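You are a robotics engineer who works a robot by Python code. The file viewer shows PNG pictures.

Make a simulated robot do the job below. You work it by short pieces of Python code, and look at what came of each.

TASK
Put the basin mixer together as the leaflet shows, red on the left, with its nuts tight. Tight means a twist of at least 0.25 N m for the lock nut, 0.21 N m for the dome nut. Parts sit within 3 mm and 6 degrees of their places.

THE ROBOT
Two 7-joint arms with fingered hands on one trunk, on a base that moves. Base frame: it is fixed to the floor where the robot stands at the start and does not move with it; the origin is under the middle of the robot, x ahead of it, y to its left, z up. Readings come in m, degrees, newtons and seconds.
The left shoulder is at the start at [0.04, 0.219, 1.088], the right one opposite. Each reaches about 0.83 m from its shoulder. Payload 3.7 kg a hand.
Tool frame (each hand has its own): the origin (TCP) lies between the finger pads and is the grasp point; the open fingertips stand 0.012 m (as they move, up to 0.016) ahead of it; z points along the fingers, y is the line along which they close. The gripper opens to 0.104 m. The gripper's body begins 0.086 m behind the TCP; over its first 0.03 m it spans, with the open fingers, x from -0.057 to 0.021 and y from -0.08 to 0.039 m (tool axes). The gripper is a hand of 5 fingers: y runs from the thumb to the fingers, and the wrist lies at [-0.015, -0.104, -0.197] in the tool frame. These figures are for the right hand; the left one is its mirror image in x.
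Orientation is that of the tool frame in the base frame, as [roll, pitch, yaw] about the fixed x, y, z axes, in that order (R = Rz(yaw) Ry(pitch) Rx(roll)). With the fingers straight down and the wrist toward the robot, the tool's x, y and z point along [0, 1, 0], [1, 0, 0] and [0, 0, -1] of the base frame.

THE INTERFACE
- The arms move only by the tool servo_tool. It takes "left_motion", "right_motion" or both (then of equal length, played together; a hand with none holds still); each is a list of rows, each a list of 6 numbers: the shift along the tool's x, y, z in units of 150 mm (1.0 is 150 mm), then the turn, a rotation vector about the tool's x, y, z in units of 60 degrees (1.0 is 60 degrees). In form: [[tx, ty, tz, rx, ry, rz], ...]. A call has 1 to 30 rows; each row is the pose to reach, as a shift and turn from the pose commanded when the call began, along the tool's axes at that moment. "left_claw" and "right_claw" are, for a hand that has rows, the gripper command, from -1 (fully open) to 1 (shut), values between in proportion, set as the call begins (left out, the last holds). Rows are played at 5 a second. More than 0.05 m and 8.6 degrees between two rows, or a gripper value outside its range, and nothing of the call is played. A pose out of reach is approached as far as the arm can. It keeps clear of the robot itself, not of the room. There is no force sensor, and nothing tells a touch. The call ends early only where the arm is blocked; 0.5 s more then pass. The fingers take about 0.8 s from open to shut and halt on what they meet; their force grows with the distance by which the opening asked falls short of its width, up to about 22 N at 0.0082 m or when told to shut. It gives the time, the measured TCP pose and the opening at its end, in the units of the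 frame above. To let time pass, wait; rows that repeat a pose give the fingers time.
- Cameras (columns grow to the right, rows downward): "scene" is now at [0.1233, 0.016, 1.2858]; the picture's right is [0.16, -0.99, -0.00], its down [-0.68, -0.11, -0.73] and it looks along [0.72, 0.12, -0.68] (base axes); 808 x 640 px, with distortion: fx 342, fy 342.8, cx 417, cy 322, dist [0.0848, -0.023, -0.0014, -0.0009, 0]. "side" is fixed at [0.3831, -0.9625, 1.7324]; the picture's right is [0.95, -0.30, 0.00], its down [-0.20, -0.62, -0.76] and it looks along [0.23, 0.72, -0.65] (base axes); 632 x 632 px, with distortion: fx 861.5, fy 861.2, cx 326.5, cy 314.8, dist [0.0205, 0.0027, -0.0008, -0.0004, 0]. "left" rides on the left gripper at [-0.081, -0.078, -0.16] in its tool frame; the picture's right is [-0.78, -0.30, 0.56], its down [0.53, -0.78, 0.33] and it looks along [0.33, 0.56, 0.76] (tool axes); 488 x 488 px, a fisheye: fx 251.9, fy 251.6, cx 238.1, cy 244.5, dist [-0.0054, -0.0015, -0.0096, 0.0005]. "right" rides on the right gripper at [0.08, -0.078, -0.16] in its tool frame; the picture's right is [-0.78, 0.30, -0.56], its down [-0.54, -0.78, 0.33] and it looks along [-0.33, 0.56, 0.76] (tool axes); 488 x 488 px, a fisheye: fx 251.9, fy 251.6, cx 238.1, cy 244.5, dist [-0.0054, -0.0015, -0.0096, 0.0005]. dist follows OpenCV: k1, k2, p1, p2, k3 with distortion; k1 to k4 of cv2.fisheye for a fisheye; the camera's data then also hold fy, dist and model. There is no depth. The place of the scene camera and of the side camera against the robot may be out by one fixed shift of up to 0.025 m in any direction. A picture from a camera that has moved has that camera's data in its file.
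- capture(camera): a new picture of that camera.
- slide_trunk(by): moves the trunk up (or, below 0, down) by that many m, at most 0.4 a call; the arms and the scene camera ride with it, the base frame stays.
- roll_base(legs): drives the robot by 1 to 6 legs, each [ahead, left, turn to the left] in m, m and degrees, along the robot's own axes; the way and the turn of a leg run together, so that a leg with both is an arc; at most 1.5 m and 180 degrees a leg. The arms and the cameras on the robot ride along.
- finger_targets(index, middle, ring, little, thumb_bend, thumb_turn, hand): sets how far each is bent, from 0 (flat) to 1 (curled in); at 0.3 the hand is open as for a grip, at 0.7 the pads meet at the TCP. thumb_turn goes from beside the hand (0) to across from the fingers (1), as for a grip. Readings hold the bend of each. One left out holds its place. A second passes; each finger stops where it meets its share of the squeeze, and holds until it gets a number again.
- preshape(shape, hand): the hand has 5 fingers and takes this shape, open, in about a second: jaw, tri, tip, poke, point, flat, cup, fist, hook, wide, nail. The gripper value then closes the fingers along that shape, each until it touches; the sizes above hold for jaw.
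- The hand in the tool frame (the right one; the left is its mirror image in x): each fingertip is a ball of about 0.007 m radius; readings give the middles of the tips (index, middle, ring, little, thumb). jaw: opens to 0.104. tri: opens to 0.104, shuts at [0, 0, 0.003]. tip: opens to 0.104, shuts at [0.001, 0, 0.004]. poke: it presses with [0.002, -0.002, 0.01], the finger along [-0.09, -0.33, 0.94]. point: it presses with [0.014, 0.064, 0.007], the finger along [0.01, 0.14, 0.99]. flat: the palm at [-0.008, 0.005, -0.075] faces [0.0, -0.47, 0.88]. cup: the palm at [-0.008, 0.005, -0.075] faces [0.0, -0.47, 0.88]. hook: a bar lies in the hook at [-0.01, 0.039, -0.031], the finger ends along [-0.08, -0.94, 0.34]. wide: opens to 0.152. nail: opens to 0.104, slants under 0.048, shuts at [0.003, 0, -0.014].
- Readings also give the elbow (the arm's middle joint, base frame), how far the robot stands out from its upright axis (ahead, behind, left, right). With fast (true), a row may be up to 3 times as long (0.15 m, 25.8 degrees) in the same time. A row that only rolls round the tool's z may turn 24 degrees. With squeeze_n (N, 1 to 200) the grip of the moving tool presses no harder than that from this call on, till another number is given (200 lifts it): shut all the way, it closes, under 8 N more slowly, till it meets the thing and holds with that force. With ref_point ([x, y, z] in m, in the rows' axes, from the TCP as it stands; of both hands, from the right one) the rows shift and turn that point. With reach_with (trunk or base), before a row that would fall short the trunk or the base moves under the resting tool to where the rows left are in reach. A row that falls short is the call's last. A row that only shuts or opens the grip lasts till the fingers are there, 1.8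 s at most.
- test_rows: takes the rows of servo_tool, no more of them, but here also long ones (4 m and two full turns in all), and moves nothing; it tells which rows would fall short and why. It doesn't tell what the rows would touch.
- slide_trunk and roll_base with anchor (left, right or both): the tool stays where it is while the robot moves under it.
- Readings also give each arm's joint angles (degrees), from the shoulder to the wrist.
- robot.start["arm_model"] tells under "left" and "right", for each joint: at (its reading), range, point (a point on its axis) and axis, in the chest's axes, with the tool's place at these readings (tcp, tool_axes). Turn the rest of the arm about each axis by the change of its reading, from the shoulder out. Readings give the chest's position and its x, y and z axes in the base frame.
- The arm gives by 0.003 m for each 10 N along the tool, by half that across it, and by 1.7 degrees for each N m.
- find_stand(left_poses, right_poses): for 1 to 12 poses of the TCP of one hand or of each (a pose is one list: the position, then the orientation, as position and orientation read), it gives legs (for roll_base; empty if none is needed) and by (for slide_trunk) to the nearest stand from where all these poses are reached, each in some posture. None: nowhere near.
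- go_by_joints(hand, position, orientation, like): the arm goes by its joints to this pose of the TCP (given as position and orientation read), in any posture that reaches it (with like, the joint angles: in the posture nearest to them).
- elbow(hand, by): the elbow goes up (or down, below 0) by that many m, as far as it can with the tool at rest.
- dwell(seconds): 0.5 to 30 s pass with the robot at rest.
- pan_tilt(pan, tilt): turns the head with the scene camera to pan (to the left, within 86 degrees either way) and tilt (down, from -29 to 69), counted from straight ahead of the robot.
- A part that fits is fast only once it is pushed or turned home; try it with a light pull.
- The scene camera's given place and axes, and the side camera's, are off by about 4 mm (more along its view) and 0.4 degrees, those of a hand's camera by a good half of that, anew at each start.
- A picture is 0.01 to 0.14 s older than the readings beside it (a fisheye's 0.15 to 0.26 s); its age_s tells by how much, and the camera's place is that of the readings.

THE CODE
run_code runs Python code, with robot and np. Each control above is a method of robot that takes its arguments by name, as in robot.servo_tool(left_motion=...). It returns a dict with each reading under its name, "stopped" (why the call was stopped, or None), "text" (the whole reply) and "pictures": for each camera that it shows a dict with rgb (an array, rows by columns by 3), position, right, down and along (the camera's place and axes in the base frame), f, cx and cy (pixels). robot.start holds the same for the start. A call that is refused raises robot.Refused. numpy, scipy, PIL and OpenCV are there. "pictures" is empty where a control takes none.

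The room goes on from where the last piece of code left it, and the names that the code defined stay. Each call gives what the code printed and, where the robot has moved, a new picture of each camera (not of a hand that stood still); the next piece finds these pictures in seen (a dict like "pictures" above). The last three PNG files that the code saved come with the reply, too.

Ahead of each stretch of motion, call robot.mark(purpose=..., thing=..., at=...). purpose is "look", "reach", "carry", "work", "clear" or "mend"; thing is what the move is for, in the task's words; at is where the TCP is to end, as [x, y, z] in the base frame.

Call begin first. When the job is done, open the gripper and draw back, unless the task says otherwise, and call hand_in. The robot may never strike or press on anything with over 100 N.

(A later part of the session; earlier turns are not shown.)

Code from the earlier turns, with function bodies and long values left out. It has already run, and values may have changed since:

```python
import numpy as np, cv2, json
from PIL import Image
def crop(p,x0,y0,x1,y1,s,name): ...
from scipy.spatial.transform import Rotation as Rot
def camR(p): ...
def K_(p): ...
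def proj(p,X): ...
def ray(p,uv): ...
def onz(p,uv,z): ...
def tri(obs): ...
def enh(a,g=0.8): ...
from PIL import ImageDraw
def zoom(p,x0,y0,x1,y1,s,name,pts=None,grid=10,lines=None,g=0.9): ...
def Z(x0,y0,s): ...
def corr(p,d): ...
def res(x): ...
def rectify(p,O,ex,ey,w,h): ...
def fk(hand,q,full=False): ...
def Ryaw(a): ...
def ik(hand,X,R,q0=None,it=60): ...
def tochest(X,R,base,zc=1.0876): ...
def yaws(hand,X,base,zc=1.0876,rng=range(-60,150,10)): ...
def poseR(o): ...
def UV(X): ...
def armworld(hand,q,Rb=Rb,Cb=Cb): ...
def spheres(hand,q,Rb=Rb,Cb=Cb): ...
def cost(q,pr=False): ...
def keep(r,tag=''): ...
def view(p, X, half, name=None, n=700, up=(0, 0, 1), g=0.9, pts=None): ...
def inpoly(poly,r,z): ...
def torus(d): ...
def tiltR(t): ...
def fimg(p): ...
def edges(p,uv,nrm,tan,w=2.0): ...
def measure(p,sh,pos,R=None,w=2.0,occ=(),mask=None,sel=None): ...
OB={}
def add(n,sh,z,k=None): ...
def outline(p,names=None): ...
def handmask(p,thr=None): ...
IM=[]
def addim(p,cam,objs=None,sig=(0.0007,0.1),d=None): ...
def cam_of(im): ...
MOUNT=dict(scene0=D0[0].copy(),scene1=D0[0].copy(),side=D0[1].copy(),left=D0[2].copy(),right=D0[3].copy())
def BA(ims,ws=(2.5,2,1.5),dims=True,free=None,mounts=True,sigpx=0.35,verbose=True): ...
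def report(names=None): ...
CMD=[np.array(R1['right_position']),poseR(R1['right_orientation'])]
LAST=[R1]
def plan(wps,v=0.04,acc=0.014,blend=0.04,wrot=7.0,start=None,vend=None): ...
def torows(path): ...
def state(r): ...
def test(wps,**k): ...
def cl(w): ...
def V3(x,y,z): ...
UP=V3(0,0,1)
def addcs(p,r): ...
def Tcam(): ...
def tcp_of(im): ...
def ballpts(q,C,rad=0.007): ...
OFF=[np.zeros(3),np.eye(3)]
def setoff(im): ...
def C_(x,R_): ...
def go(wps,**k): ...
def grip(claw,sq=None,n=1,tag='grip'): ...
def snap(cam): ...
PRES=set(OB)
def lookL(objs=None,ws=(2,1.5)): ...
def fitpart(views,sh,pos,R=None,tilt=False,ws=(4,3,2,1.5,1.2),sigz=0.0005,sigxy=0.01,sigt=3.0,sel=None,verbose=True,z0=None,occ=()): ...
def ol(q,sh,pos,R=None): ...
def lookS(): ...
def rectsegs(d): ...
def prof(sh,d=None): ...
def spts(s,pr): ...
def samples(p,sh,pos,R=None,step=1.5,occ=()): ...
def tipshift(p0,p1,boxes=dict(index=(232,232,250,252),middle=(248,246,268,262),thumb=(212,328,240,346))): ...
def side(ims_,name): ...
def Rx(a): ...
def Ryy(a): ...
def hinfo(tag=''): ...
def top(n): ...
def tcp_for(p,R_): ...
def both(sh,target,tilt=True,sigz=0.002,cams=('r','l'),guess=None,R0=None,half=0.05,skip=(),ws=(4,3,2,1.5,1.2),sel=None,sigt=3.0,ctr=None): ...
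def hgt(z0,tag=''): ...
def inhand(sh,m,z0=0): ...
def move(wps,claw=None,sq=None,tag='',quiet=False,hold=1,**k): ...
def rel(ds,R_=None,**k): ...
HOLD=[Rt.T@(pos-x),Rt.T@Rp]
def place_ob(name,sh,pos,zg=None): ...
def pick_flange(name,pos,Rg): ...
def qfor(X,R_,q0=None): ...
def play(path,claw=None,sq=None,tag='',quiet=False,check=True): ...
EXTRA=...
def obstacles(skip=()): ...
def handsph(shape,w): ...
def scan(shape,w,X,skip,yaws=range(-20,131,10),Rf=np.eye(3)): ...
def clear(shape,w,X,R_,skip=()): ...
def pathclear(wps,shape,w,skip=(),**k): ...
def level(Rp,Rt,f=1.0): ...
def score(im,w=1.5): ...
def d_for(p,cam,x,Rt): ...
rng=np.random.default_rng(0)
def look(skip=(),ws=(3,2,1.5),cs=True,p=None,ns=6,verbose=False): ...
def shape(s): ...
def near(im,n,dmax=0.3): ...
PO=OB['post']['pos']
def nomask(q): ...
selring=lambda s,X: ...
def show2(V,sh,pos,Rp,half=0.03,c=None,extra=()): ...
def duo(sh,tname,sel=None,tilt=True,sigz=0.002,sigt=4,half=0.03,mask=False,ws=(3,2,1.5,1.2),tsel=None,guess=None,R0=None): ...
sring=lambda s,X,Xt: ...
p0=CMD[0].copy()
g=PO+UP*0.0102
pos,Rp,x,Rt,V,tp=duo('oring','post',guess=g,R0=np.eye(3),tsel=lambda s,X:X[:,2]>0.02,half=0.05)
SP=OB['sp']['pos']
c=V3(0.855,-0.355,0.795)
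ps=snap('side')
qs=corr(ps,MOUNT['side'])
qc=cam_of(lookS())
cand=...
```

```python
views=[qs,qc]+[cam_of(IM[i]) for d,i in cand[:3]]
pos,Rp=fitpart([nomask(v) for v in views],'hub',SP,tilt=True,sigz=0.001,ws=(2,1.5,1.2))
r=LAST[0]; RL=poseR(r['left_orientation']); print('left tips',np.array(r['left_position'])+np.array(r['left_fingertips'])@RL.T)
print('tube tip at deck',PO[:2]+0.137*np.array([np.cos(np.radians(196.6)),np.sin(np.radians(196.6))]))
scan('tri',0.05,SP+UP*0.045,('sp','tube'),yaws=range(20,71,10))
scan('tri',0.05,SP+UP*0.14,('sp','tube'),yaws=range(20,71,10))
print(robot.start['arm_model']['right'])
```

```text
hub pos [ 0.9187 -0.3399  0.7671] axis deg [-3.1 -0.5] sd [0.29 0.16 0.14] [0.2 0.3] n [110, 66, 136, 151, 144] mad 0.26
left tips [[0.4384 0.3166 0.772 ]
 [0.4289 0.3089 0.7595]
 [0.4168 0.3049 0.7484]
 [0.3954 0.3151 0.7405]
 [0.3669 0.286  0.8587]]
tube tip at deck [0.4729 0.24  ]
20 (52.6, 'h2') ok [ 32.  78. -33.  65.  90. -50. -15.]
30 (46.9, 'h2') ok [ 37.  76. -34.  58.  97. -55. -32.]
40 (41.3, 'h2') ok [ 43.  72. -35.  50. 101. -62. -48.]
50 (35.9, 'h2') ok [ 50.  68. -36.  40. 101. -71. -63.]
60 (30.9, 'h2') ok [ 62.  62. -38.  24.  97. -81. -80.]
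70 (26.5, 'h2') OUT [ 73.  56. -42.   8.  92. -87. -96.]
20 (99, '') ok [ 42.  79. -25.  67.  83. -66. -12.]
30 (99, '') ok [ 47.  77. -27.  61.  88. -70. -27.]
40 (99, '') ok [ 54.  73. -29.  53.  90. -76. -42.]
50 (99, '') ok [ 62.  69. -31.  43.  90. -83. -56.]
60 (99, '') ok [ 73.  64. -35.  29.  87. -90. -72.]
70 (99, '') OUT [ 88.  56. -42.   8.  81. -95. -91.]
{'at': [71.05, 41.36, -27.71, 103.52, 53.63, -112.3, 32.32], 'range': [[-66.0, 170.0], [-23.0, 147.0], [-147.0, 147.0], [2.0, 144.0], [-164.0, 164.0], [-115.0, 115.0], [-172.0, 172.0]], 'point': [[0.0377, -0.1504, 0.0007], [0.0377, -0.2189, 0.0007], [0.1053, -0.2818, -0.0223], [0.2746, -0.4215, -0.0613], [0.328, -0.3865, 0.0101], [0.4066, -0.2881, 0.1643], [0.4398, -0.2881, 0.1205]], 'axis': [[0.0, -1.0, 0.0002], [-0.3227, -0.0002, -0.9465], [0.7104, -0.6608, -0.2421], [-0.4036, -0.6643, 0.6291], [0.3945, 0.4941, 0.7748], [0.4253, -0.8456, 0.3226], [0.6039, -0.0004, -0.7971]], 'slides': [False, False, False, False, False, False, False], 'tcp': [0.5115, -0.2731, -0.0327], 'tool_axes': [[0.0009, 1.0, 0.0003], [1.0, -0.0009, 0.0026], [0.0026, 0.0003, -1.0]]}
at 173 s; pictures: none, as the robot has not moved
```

```python
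SPp,SPR=pos.copy(),Rp.copy()
def vray(p,X,half,n,px,up=(0,0,1)):
    o=np.asarray(p['position']); a=np.asarray(X,float)-o; a/=np.linalg.norm(a); rt=np.cross(a,up); rt/=np.linalg.norm(rt); dn=np.cross(a,rt)
    P=np.asarray(X)+(px[0]/(n-1)*2-1)*half*rt+(px[1]/(n-1)*2-1)*half*dn; return proj(p,P)
q100=cam_of(IM[100])
print(tri([(qs,vray(qs,c,0.1,800,(195,612))),(qc,vray(qc,c,0.1,800,(612,578))),(q100,vray(q100,c,0.11,600,(392,492)))]))
# rectify the vertical plane of the tube in each view
def planeview(q,o,psi,R=np.eye(3),s=(-0.03,0.17),z=(-0.015,0.075),k=7000,g=0.7,pts=None):
    e=R@V3(np.cos(np.radians(psi)),np.sin(np.radians(psi)),0); S,Z=np.meshgrid(np.arange(s[0],s[1],1/k),np.arange(z[1],z[0],-1/k))
    uv=proj(q,o+S[...,None]*e+Z[...,None]*R[:,2]).astype(np.float32)
    im=Image.fromarray(enh(cv2.remap(q['rgb'],uv[...,0],uv[...,1],cv2.INTER_CUBIC),g)); d=ImageDraw.Draw(im)
    for a in np.arange(0,s[1],0.02): d.text(((a-s[0])*k,0),'%d'%round(a*1e3),fill=(0,255,0)); d.line([(a-s[0])*k,10,(a-s[0])*k,20],fill=(0,255,0))
    for a in np.arange(0,z[1],0.01): d.text((0,(z[1]-a)*k-5),'%d'%round(a*1e3),fill=(0,255,0)); d.line([15,(z[1]-a)*k,25,(z[1]-a)*k],fill=(0,255,0))
    if pts is not None:
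        for a,b in pts: X,Y=(a-s[0])*k,(z[1]-b)*k; d.ellipse([X-2,Y-2,X+2,Y+2],fill=(0,255,0))
    return im
planeview(qs,SPp,192,SPR).save('a.png'); planeview(qc,SPp,192,SPR).save('b.png'); planeview(q100,SPp,192,SPR).save('c.png')
```

```text
(array([ 0.7821, -0.3668,  0.7785]), [array([ 0. , -0.2]), array([0.1, 0.6]), array([1.2, 0.1])])
at 173 s; pictures: a.png, b.png, c.png
```

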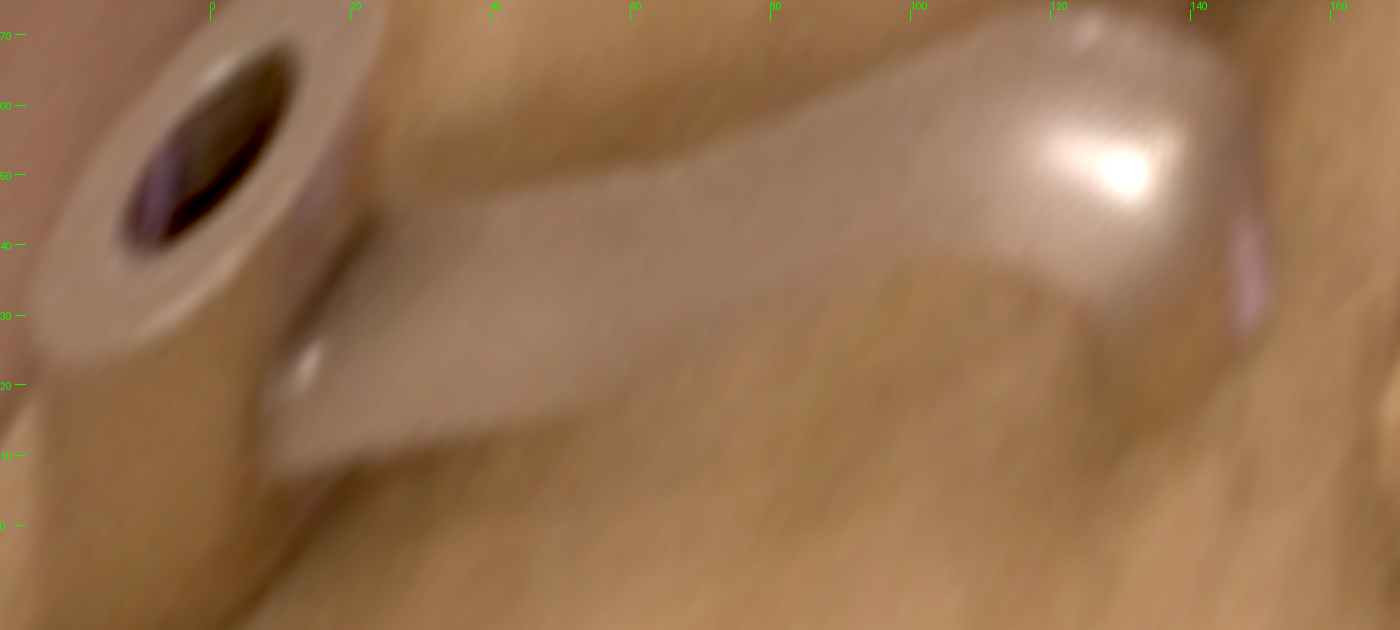

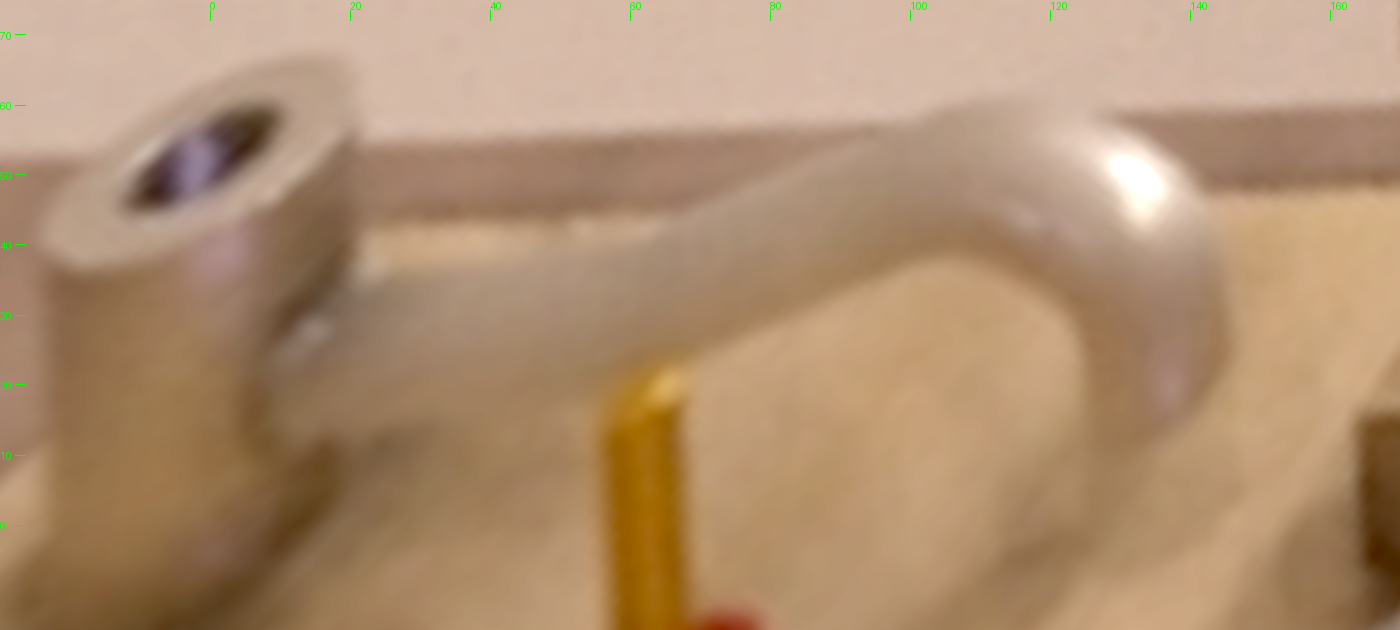

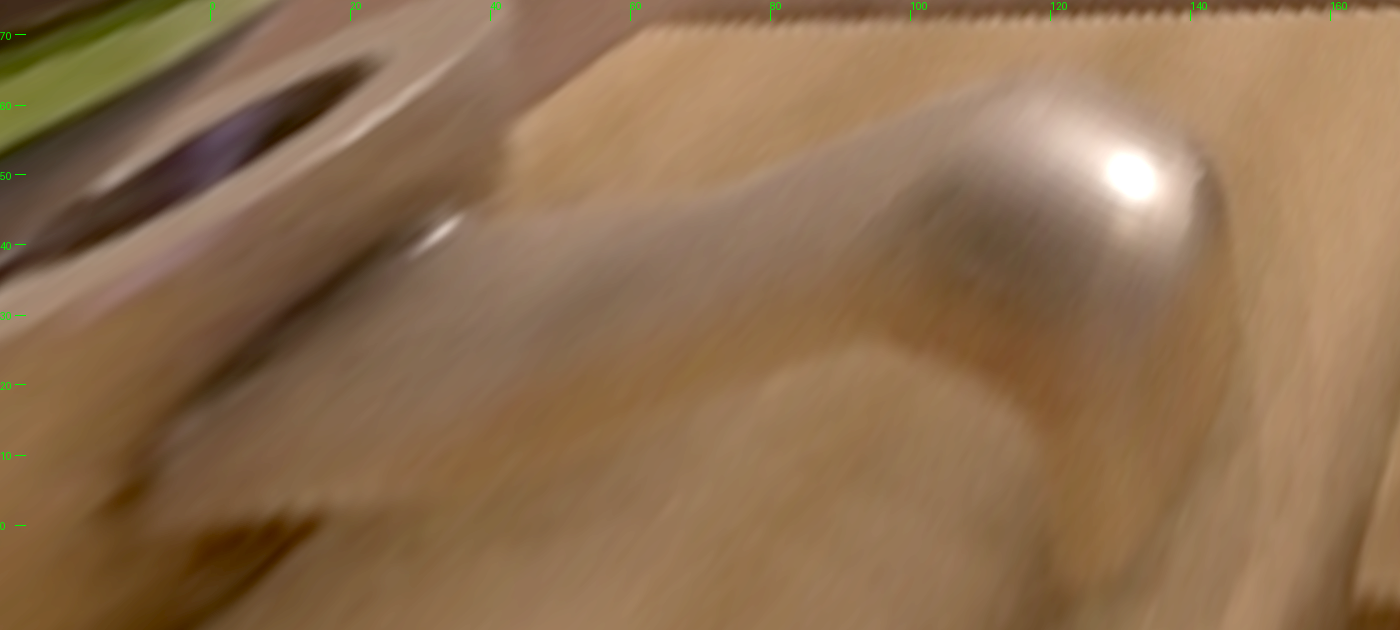

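```python
OB['sp']['pos']=SPp.copy(); OB['sp']['R']=SPR; OB['sp']['zg']=None
Rg=SPR@Ryaw(45)
G=SPp+SPR[:,2]*0.0462
x0=CMD[0]+OFF[0]; Rn=OFF[1]@CMD[1]
hov=G+SPR[:,2]*0.036
wp=[(x0+UP*0.055,Rn),(V3(0.64,0.22,0.895),Ryaw(55)),(V3(0.88,-0.27,0.885),Rg),(hov,Rg)]
c=pathclear(wp,'nail',0.036); print(clear('tri',0.104,hov,Rg))
for dz in (0.062,0.13): 
    print(qfor(PO+UP*dz,Ryaw(49.6),q0=[60,10,-60,100,35,-90,45]))
robot.mark(purpose='reach',thing='spout',at=[float(v) for v in G])
r=go(wp)
r=shape('tri')
m=look(); x,Rt=setoff(m)
q=cam_of(m); pos,Rp=fitpart([q,qs,cam_of(lookS())],'hub',SPp,R=SPR,tilt=True,sigz=0.001,ws=(2,1.5,1.2)); print('in tool',Rt.T@(pos+Rp[:,2]*0.0462-x))
zoom(q,130,200,330,440,4,'a.png',lines=[ol(q,'hub',pos,Rp)],g=0.7)
```

```text
path clearance (4.7, 'post') at [0.6117 0.28   0.8325] 0 94
(23.4, 'tube')
(array([ 57.6761,  10.2786, -62.4451, 102.5947,  30.9914, -91.0763,  48.6943]), np.float64(9.927324627856477e-06))
(array([ 64.6793,   8.0244, -57.7662, 103.218 ,  37.0081, -98.6064,  48.2875]), np.float64(6.033833837836692e-05))
t 179.0 pos [0.9177, -0.3377, 0.849] read-cmd mm [-1.5  1.8  0.6] deg [ 0.23 -0.14  0.22] w 0.0361 q [41.6, 74.2, -28.7, 53.6, 100.8, -65.9, -51.4] elb [0.5541, -0.4011, 1.0286]
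  tips [[1.5, 25.3, -13.7], [-9.0, -3.7, -47.2], [-24.9, -7.4, -54.2], [-36.1, -7.8, -61.6], [1.4, -26.3, -15.4]] bend [0.67, 0.93, 0.95, 0.96, 0.47, 1.0]
vision tcp [ 0.9195 -0.3384  0.8486] off mm [0.3 1.  0.2] deg [ 0.25 -0.11  0.41]
hub pos [ 0.9186 -0.3395  0.7675] axis deg [-3.1 -0.6] sd [0.38 0.27 0.23] [0.3 0.4] n [146, 109, 66] mad 0.24
in tool [ 0.0024 -0.0052  0.0346]
at 182 s; pictures: scene, right, side, a.png
```

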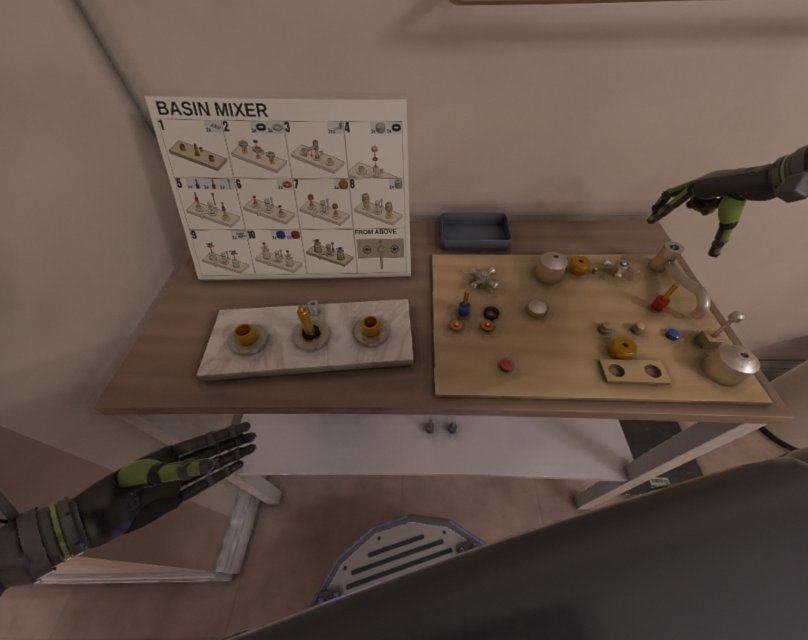

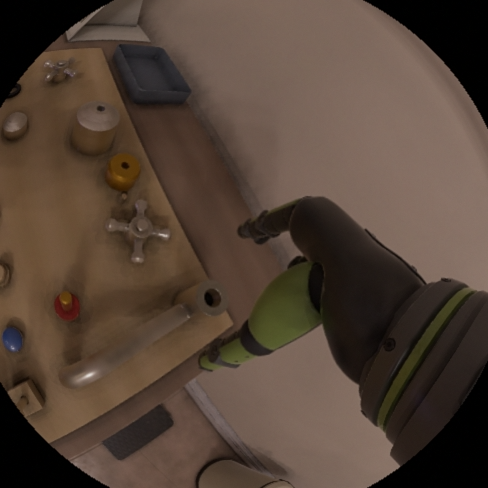

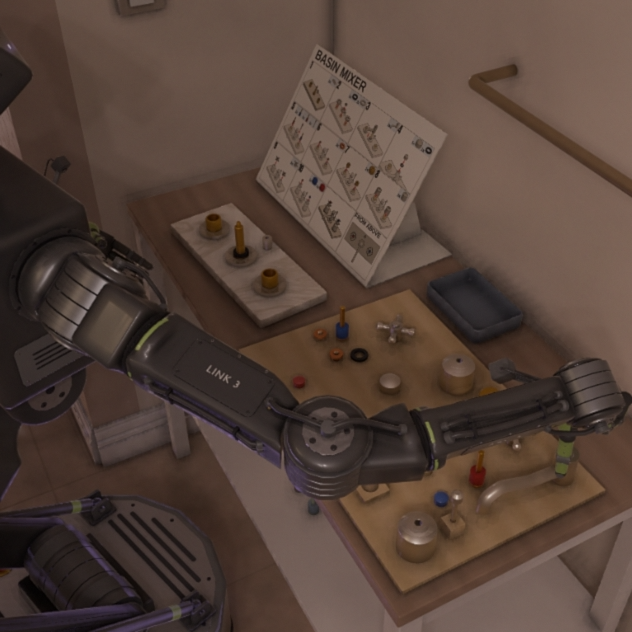

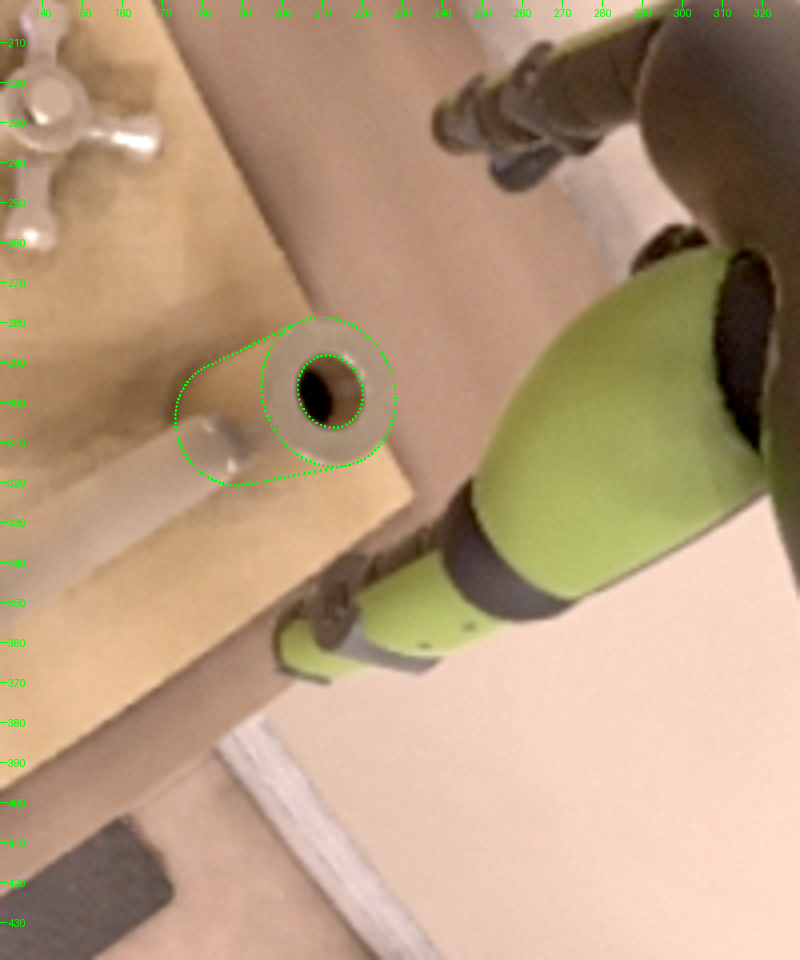

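```python
mSP=m; SPp,SPR=pos.copy(),Rp.copy()
TUBE=dict(z0=25.,z1=32.,z2=50.,s3=135.,r=8.3)
def tubesegs(T): return [((24,T['z0']+(T['z1']-T['z0'])*8/44),(55,T['z0']+(T['z1']-T['z0'])*39/44)),((67,T['z1']+(T['z2']-T['z1'])*7/45),(99,T['z1']+(T['z2']-T['z1'])*39/45)),((T['s3'],33),(T['s3'],22))]
def tubepts(q,pos,Rp,psi,T):
    e=Rp@V3(np.cos(np.radians(psi)),np.sin(np.radians(psi)),0); X=[];D=[]
    for a,b in tubesegs(T):
        A=pos+(a[0]*e+a[1]*Rp[:,2])*1e-3; B=pos+(b[0]*e+b[1]*Rp[:,2])*1e-3; d=(B-A)/np.linalg.norm(B-A)
        for f in np.linspace(0,1,16 if a[0]<120 else 6):
            C=A+(B-A)*f; n=np.cross(d,C-q['position']); n/=np.linalg.norm(n)
            for s in(-1,1): X.append(C+s*n*T['r']*1e-3); D.append(d)
    return np.array(X),np.array(D)
def tubefit(views,pos,Rp,psi,keys=(),ws=(4,3,2,1.5)):
    T=dict(TUBE)
    for w in ws:
        Js=[];O_=[];W=[]
        for q in views:
            X,D=tubepts(q,pos,Rp,psi,T); uv=proj(q,X); tan=proj(q,X+1e-4*D)-uv; tan/=np.linalg.norm(tan,axis=1)[:,None]; nrm=np.c_[-tan[:,1],tan[:,0]]
            off,st=edges(q,uv,nrm,tan,w); H,W_=q['rgb'].shape[:2]; ok=(uv[:,0]>4)&(uv[:,0]<W_-5)&(uv[:,1]>4)&(uv[:,1]<H-5)
            if q.get('mask') is not None: ok&=~q['mask'][np.clip(uv[:,1].round().astype(int),0,H-1),np.clip(uv[:,0].round().astype(int),0,W_-1)]
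            cols=[((proj(q,tubepts(q,pos,Rp,psi+.01,T)[0])-uv)*nrm).sum(1)/.01]
            for k in keys:
                T2=dict(T); T2[k]+=.01; cols.append(((proj(q,tubepts(q,pos,Rp,psi,T2)[0])-uv)*nrm).sum(1)/.01)
            Js.append(np.stack(cols,1)); O_.append(off); W.append(np.clip(st/8,0,1)**2*(st>2)*ok)
        J=np.vstack(Js); off=np.concatenate(O_); wt=np.concatenate(W); x=np.zeros(J.shape[1])
        for it in range(6):
            e=off-J@x; ww=wt/(1+(e/max(0.4,w*0.6/(it+1)))**2); x=np.linalg.solve(J.T@(J*ww[:,None])+np.eye(len(x))*0.05,J.T@(ww*off))
        psi+=x[0]
        for k,d in zip(keys,x[1:]): T[k]+=d
    print('tube psi %.2f'%psi,{k:round(float(v),1) for k,v in T.items()},'n',int((wt>0).sum()),'mad',np.median(np.abs(e[wt>0])).round(2)); return psi,T
for im_ in (qs,): fimg(im_)
psi,T=tubefit([q,nomask(qs),qc,q100],SPp,SPR,192,keys=('z0','z1','z2','s3','r')); TUBE.update(T); PSI0=psi
zoom(q,40,260,240,410,6,'a.png',lines=[ol(q,'hub',SPp,SPR),proj(q,tubepts(q,SPp,SPR,psi,TUBE)[0])],g=0.7)
Rg=SPR@Ryaw(45); G=SPp+SPR[:,2]*0.0462+Rg@V3(0,0.0005,0)
r=go([(G+SPR[:,2]*0.022,Rg),(G,Rg)],claw=cl(0.052),v=0.012,acc=0.004,vend=0.003,blend=0.008)
m,x,Rt=hgt(SPp[2]); q=cam_of(m); pos,Rp=fitpart([q,cam_of(lookS())],'hub',SPp,R=SPR,tilt=True,sigz=0.001,sigt=1,ws=(2,1.5,1.2)); print('in tool',Rt.T@(pos+Rp[:,2]*0.0462-x))
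zoom(q,150,210,310,370,5,'b.png',lines=[ol(q,'hub',pos,Rp)],g=0.7)
```

```text
tube psi 190.93 {'z0': 24.2, 'z1': 31.5, 'z2': 51.0, 's3': 137.4, 'r': 8.5} n 283 mad 0.16
t 186.0 pos [0.9158, -0.3371, 0.815] read-cmd mm [-0.3  3.6  1.5] deg [ 0.38 -0.    0.25] w 0.0509 q [36.5, 73.0, -27.8, 52.5, 103.2, -62.1, -54.4] elb [0.548, -0.3988, 1.017]
  tips [[9.0, 33.3, 3.7], [-8.6, 32.6, 4.5], [-24.9, -7.4, -54.2], [-36.1, -7.8, -61.6], [-0.3, -33.2, 3.4]] bend [0.5, 0.5, 0.95, 0.96, 0.5, 1.0]
 height 46.98 off [0.8 0.9 1. ] [ 0.22 -0.09  0.41]
hub pos [ 0.9188 -0.3399  0.7668] axis deg [-2.8 -0. ] sd [0.48 0.19 0.35] [0.3 0.5] n [159, 68] mad 0.3
in tool [ 0.0001 -0.0004  0.0016]
at 186 s; pictures: scene, right, side, a.png, b.png
```

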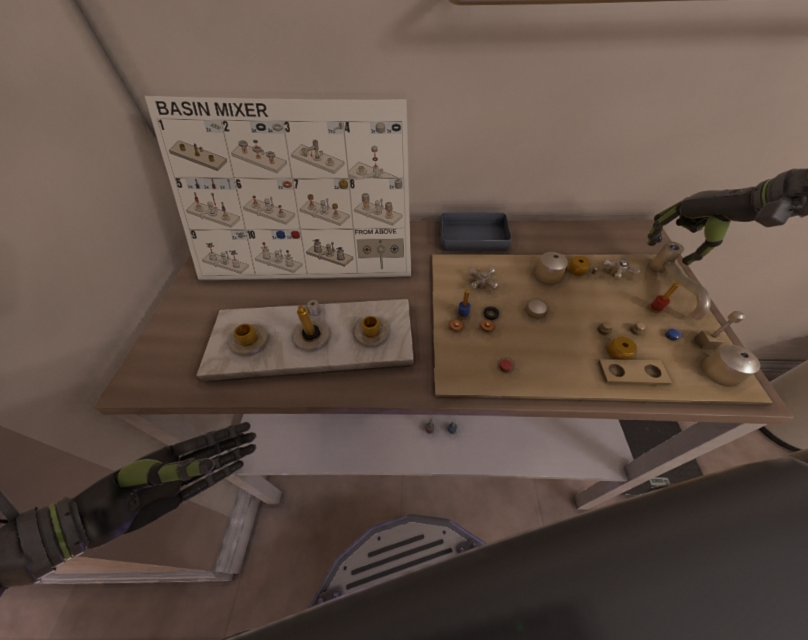

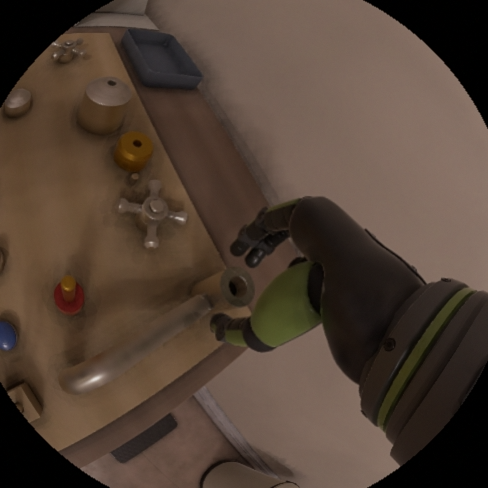

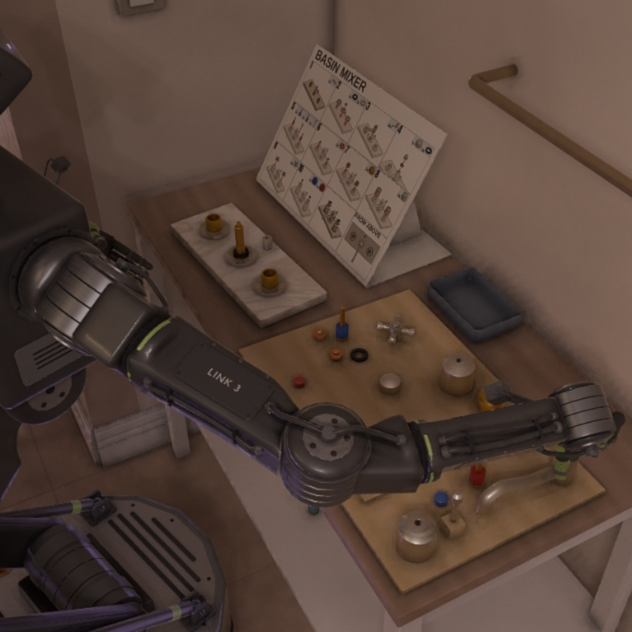

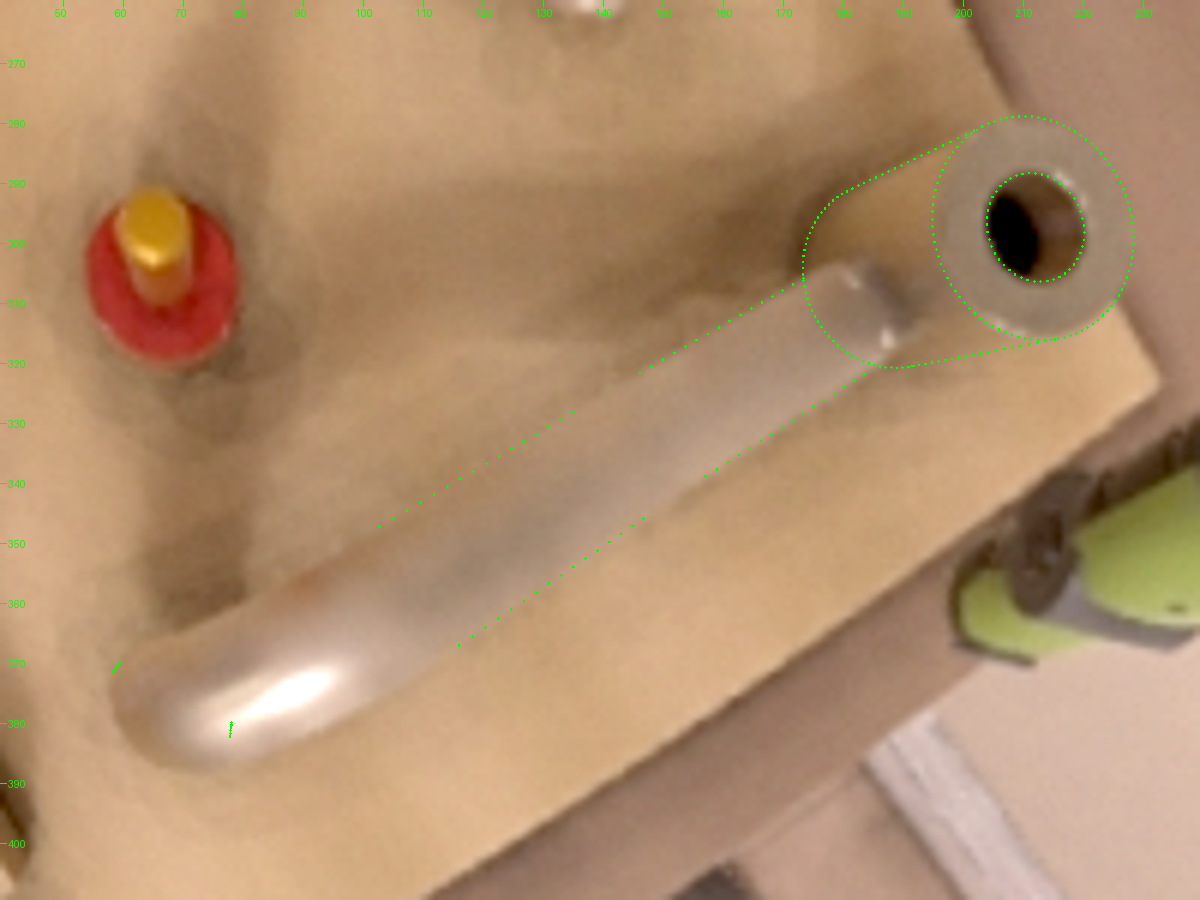

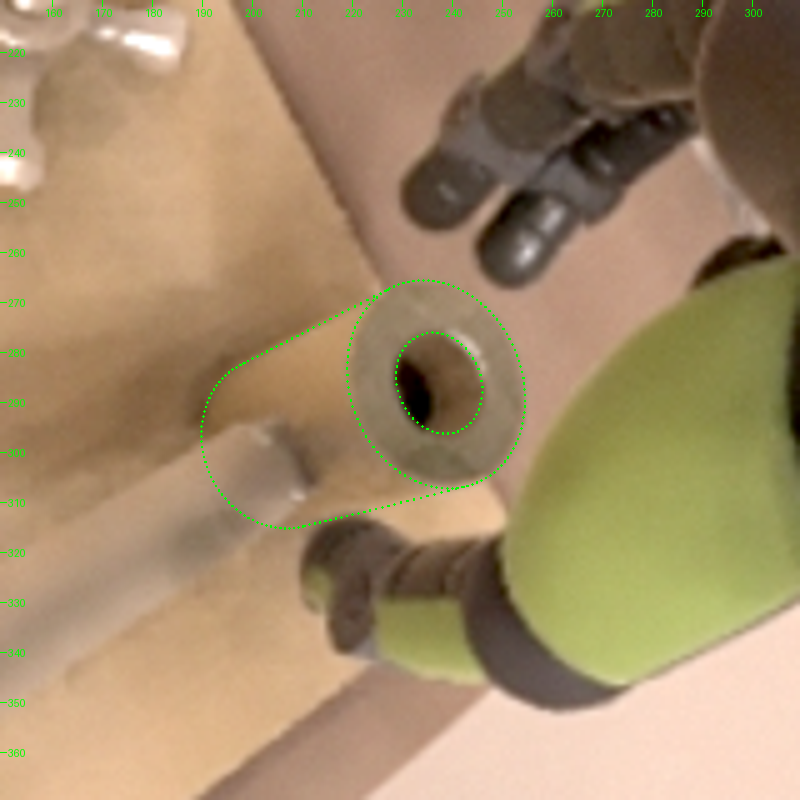

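```python
p0=CMD[0].copy()
r=play([(p0-UP*0.002,CMD[1])]*4,claw=cl(0.012),sq=20)
m1=look(); x1,Rt1=tcp_of(m1); pos1,Rp1=fitpart([cam_of(m1),cam_of(lookS())],'hub',SPp,R=SPR,tilt=True,sigz=0.001,sigt=2,ws=(3,2,1.5,1.2)); print('in tool',Rt1.T@(pos1-x1),np.degrees((Rt1.T@Rp1[:,2])[:2]))
PRES.discard('sp'); EXTRA.pop('tube',None)
robot.mark(purpose='carry',thing='spout',at=[float(v) for v in PO+UP*0.06])
r=rel([UP*0.03],v=0.01,acc=0.004)
m=look(); x,Rt=setoff(m); q=cam_of(m)
pos,Rp=fitpart([q,cam_of(lookS())],'hub',x+Rt@Rt1.T@(pos1-x1),R=Rp1,tilt=True,sigz=0.002,sigt=5,ws=(4,3,2,1.5,1.2)); print('in tool',Rt.T@(pos-x),np.degrees((Rt.T@Rp[:,2])[:2]))
psi,_=tubefit([q],pos,Rp,PSI0)
zoom(q,40,220,300,410,5,'a.png',lines=[ol(q,'hub',pos,Rp),proj(q,tubepts(q,pos,Rp,psi,TUBE)[0])],g=0.7)
```

```text
t 187.2 pos [0.916, -0.3391, 0.8133] read-cmd mm [-0.1  1.6  1.8] deg [ 0.24 -0.    0.24] w 0.0221 q [36.4, 72.9, -27.9, 52.4, 103.2, -62.0, -54.5] elb [0.5476, -0.4009, 1.0184]
  tips [[8.9, 17.1, 3.7], [-9.2, 16.8, 4.2], [-24.3, -7.3, -58.5], [-35.8, -8.6, -64.3], [0.3, -22.4, 3.3]] bend [0.62, 0.63, 0.97, 0.99, 0.59, 1.0]
hub pos [ 0.9181 -0.3399  0.7669] axis deg [-2.3 -0.1] sd [0.6  0.22 0.35] [0.3 0.6] n [139, 63] mad 0.35
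in tool [ 0.0004 -0.0024  0.0452] [-0.2237  0.9121]
t 188.8 pos [0.9139, -0.3397, 0.8412] read-cmd mm [-2.2  1.  -0.3] deg [ 0.24 -0.    0.24] w 0.0204 q [38.6, 74.7, -27.4, 54.5, 102.1, -64.7, -51.8] elb [0.5469, -0.4039, 1.026]
  tips [[8.9, 17.1, 3.7], [-7.9, 15.5, 3.2], [-24.7, -4.5, -65.5], [-36.6, -6.0, -69.8], [1.2, -21.9, 2.9]] bend [0.62, 0.64, 1.0, 1.0, 0.59, 1.0]
vision tcp [ 0.9162 -0.3401  0.8397] off mm [ 0.1  0.6 -1.8] deg [ 0.27 -0.07  0.43]
hub pos [ 0.9187 -0.3398  0.7956] axis deg [-4.9  0.3] sd [0.44 0.29 0.41] [0.4 0.4] n [65, 63] mad 0.29
in tool [-0.0003 -0.0001  0.0441] [ 2.0003 -0.5885]
tube psi 189.07 {'z0': 24.2, 'z1': 31.5, 'z2': 51.0, 's3': 137.4, 'r': 8.5} n 76 mad 0.33
at 189 s; pictures: scene, right, side, a.png
```

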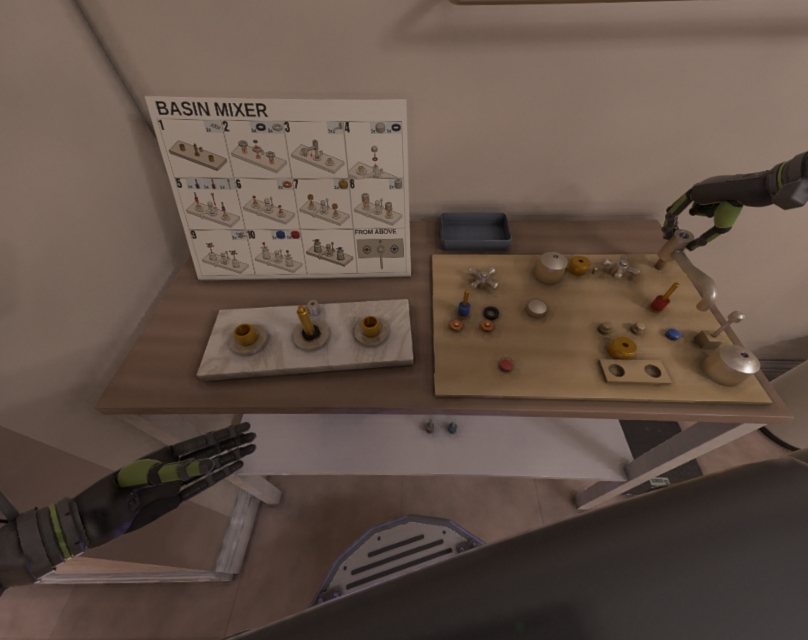

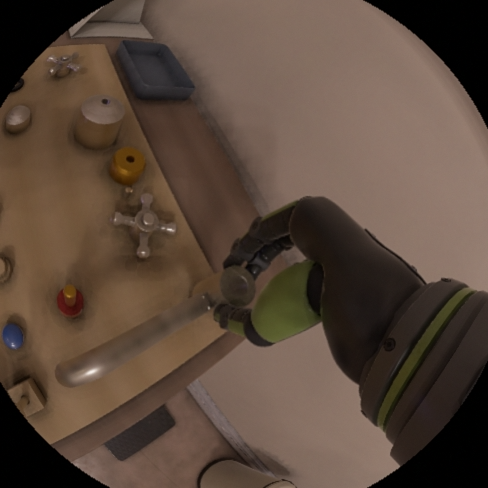

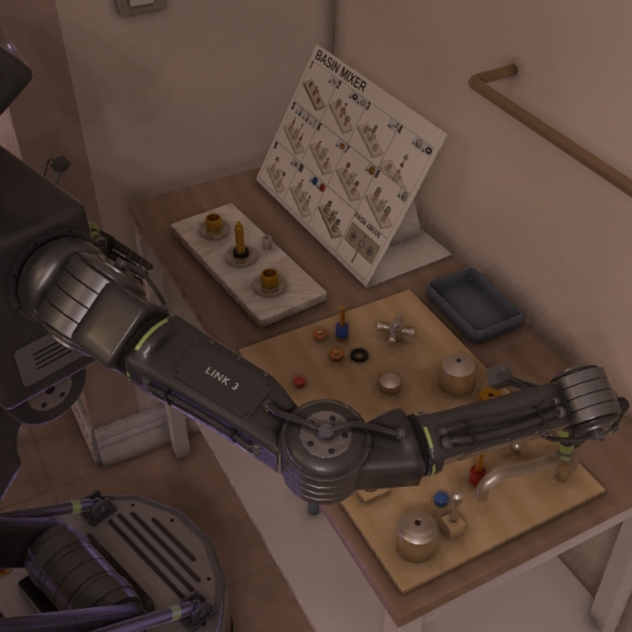

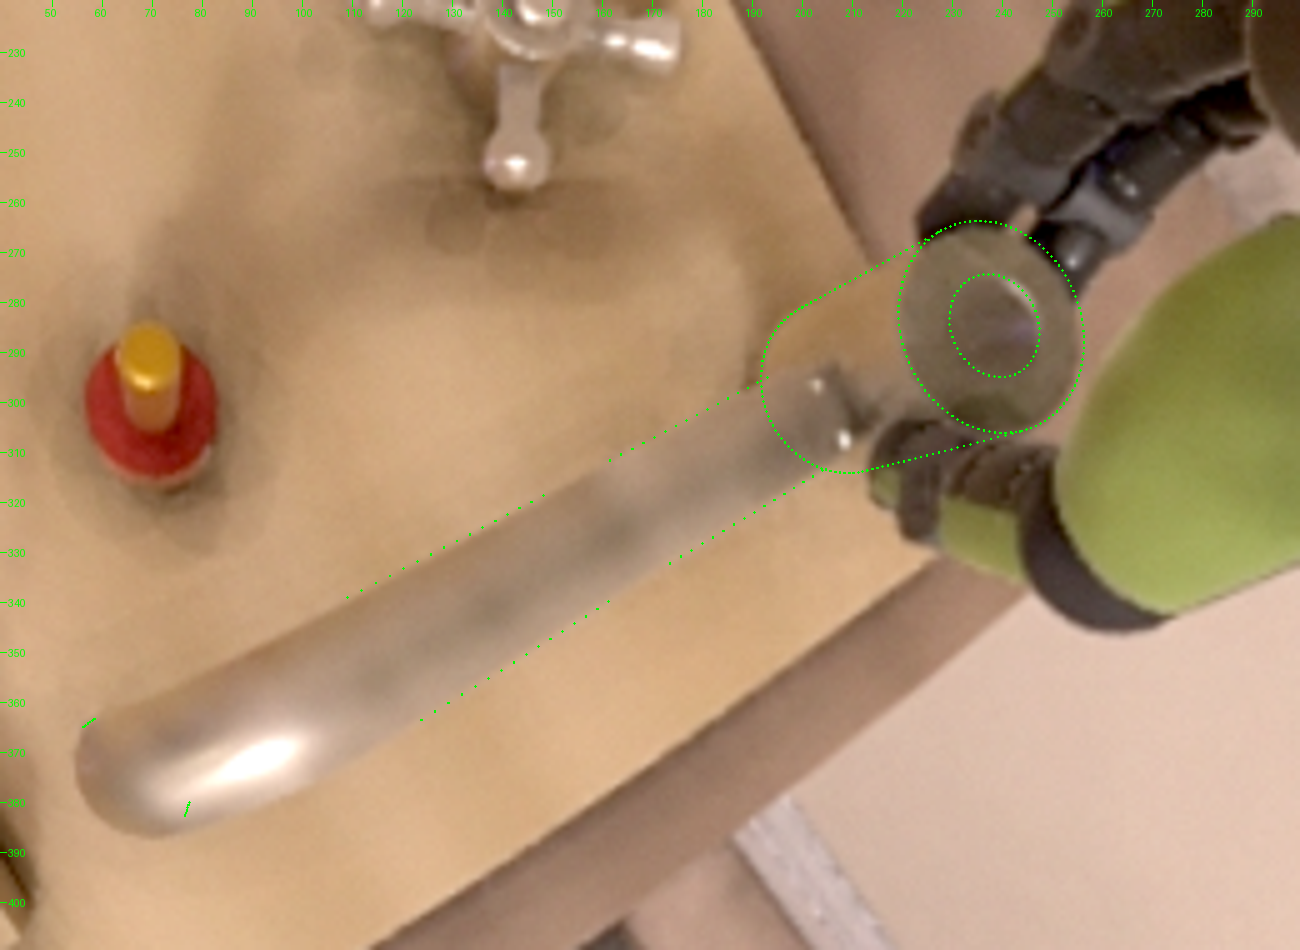

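```python
Rz=lambda a:Rot.from_euler('z',a,degrees=True).as_matrix()
HOLD[:]=[Rt.T@(pos-x),Rt.T@Rp@Rz(psi)]
PSIT=196.55
Rh=Rz(PSIT)@HOLD[1].T
x0=CMD[0]+OFF[0]; Rn=OFF[1]@CMD[1]
wp=[(V3(x0[0]-0.004,x0[1]+0.004,0.915),Rn),(V3(0.80,-0.10,0.935),Rh),(V3(0.645,0.21,0.935),Rh),(tcp_for(PO+UP*0.092,Rh),Rh)]
r=go(wp,v=0.03,acc=0.006)
def spout(half=0.045,ws=(4,3,2,1.5,1.2)):
    m=look(); x,Rt=setoff(m); V=dict(r=cam_of(m),l=cam_of(lookL()))
    R0=Rt@HOLD[1]; ps0=np.degrees(np.arctan2(R0[1,0],R0[0,0]))%360
    pos,Rp=fitpart([V['r'],V['l']],'hub',x+Rt@HOLD[0],R=R0@Rz(-ps0),tilt=True,sigz=0.002,sigt=3,ws=ws)
    psi,_=tubefit([V['r']],pos,Rp,ps0)
    print('in tool',((Rt.T@(pos-x))*1e3).round(1),'hub-post mm',((pos-PO)*1e3).round(2),'tube heading',np.degrees(np.arctan2(*(Rp@Rz(psi))[1::-1,0]))%360)
    show2(V,'hub',pos,Rp,half=half,c=pos+UP*0.015,extra=['post']); return pos,Rp,psi,x,Rt,V
pos,Rp,psi,x,Rt,V=spout()
```

```text
t 196.1 pos [0.6008, 0.2785, 0.9181] read-cmd mm [-4.6  0.3  1.6] deg [0.25 0.08 0.1 ] w 0.0192 q [69.8, 11.5, -61.5, 104.1, 45.2, -94.1, 51.1] elb [0.6324, -0.0706, 0.9876]
  tips [[8.2, 17.9, 3.5], [-9.5, 15.8, 3.6], [-25.3, -4.4, -65.2], [-36.9, -4.8, -70.0], [-0.4, -20.4, 3.2]] bend [0.61, 0.63, 1.0, 1.0, 0.59, 1.0]
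vision tcp [0.6015 0.2778 0.9172] off mm [-3.9 -0.4  0.7] deg [0.24 0.04 0.23]
hub pos [0.6028 0.2761 0.8731] axis deg [-1.7  0.8] sd [0.47 0.43 0.3 ] [0.9 1. ] n [19, 51] mad 0.3
tube psi 196.56 {'z0': 24.2, 'z1': 31.5, 'z2': 51.0, 's3': 137.4, 'r': 8.5} n 58 mad 0.75
in tool [-3.7 -0.1 44. ] hub-post mm [-1.35 -3.08 94.53] tube heading 196.58425181973422
at 196 s; pictures: scene, right, side, a.png
```

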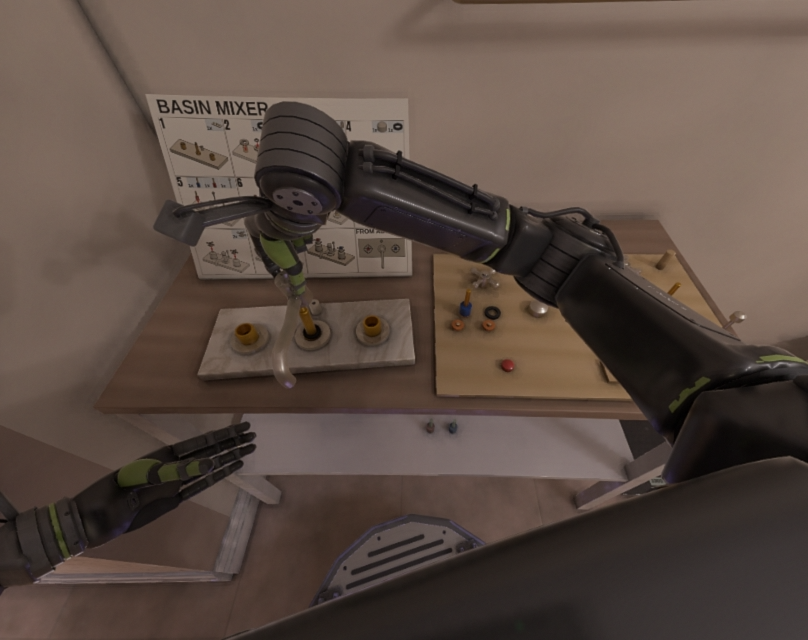

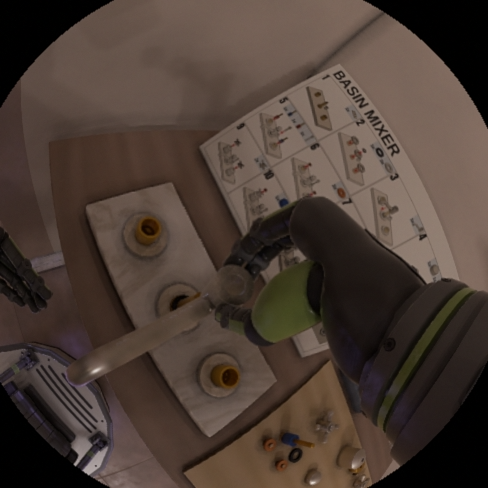

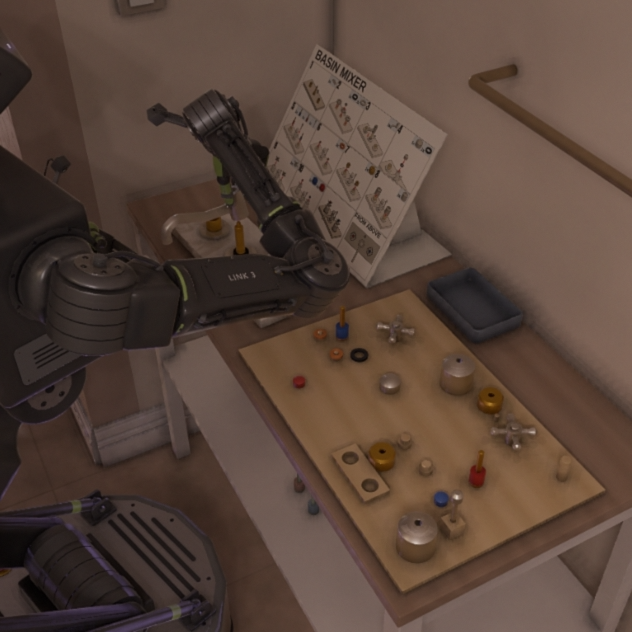

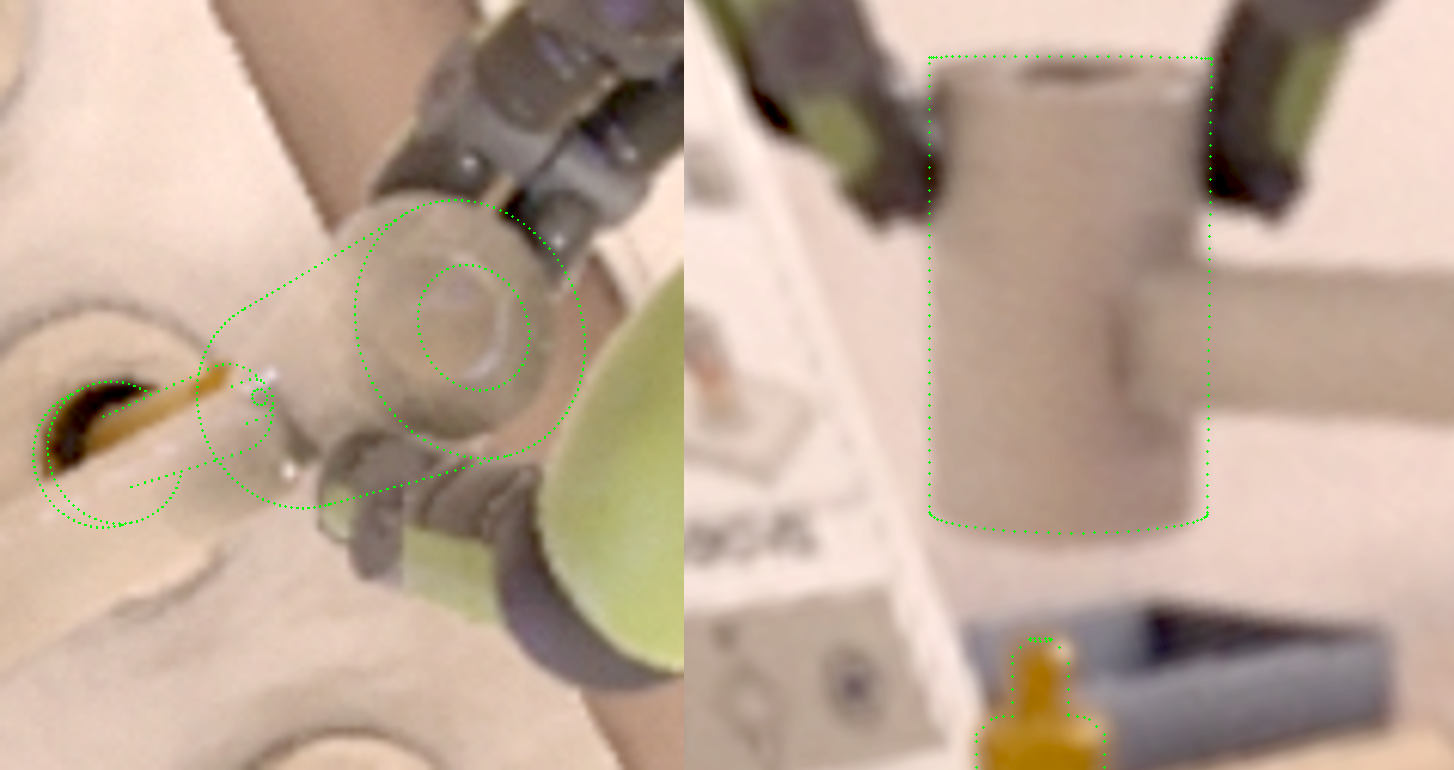

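```python
def pscore(views,sh,pos,R,sel=None,occ=(),w=1.5):
    S=0
    for q in views:
        mm=measure(q,sh,pos,R,w=w,sel=sel,occ=occ)
        if mm is not None: S+=(np.clip(mm['st']/8,0,1)**2*(mm['st']>2)*np.exp(-mm['off']**2/(2*0.5**2))).sum()
    return S
def fitms(views,sh,pos,R=None,n=10,sp=0.002,st=2.0,ws=(3,2,1.5,1.2),**k):
    R=np.eye(3) if R is None else R; res=[]
    for i in range(n):
        f=0 if i==0 else 1; p=pos+f*rng.normal(size=3)*sp*V3(1,1,0.5); R_=tiltR(f*np.radians(st)*rng.normal(size=2)*(1 if k.get('tilt') else 0))@R
        try: p,R_=fitpart(views,sh,p,R=R_,verbose=False,ws=ws,z0=pos[2],**k)
        except Exception as e: continue
        res.append((pscore(views,sh,p,R_,k.get('sel'),k.get('occ',())),p,R_))
    res.sort(key=lambda t:-t[0])
    for s,p,R_ in res[:3]: print('  score %.0f'%s,p,np.degrees(R_[:2,2]).round(1))
    return res[0][1],res[0][2]
V['s']=cam_of(lookS()); V['d']=corr(snap('side'),MOUNT['side']); fimg(V['d'])
pos,Rp=fitms([nomask(V['r']),nomask(V['l']),nomask(V['s'])],'hub',x+Rt@HOLD[0],n=16,tilt=True,sigz=0.002,sigt=4)
print(Rt.T@(pos-x))
show2(V,'hub',pos,Rp,half=0.045,c=pos+UP*0.015,extra=['post'])
side([view(V[k],pos+UP*0.015,0.05,None,700,g=0.7,pts=spts(samples(V[k],'hub',pos,Rp,step=1.0),prof('hub'))[0]@Rp.T+pos) for k in 'sd'],'b.png')
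```

```text
score 154 [0.6003 0.2781 0.8731] [-2.7  2. ]
  score 149 [0.6017 0.2762 0.873 ] [-3.   2.7]
  score 144 [0.604  0.2759 0.8733] [-3.8  0.2]
[-0.0005 -0.      0.0441]
at 196 s; pictures: a.png, b.png
```

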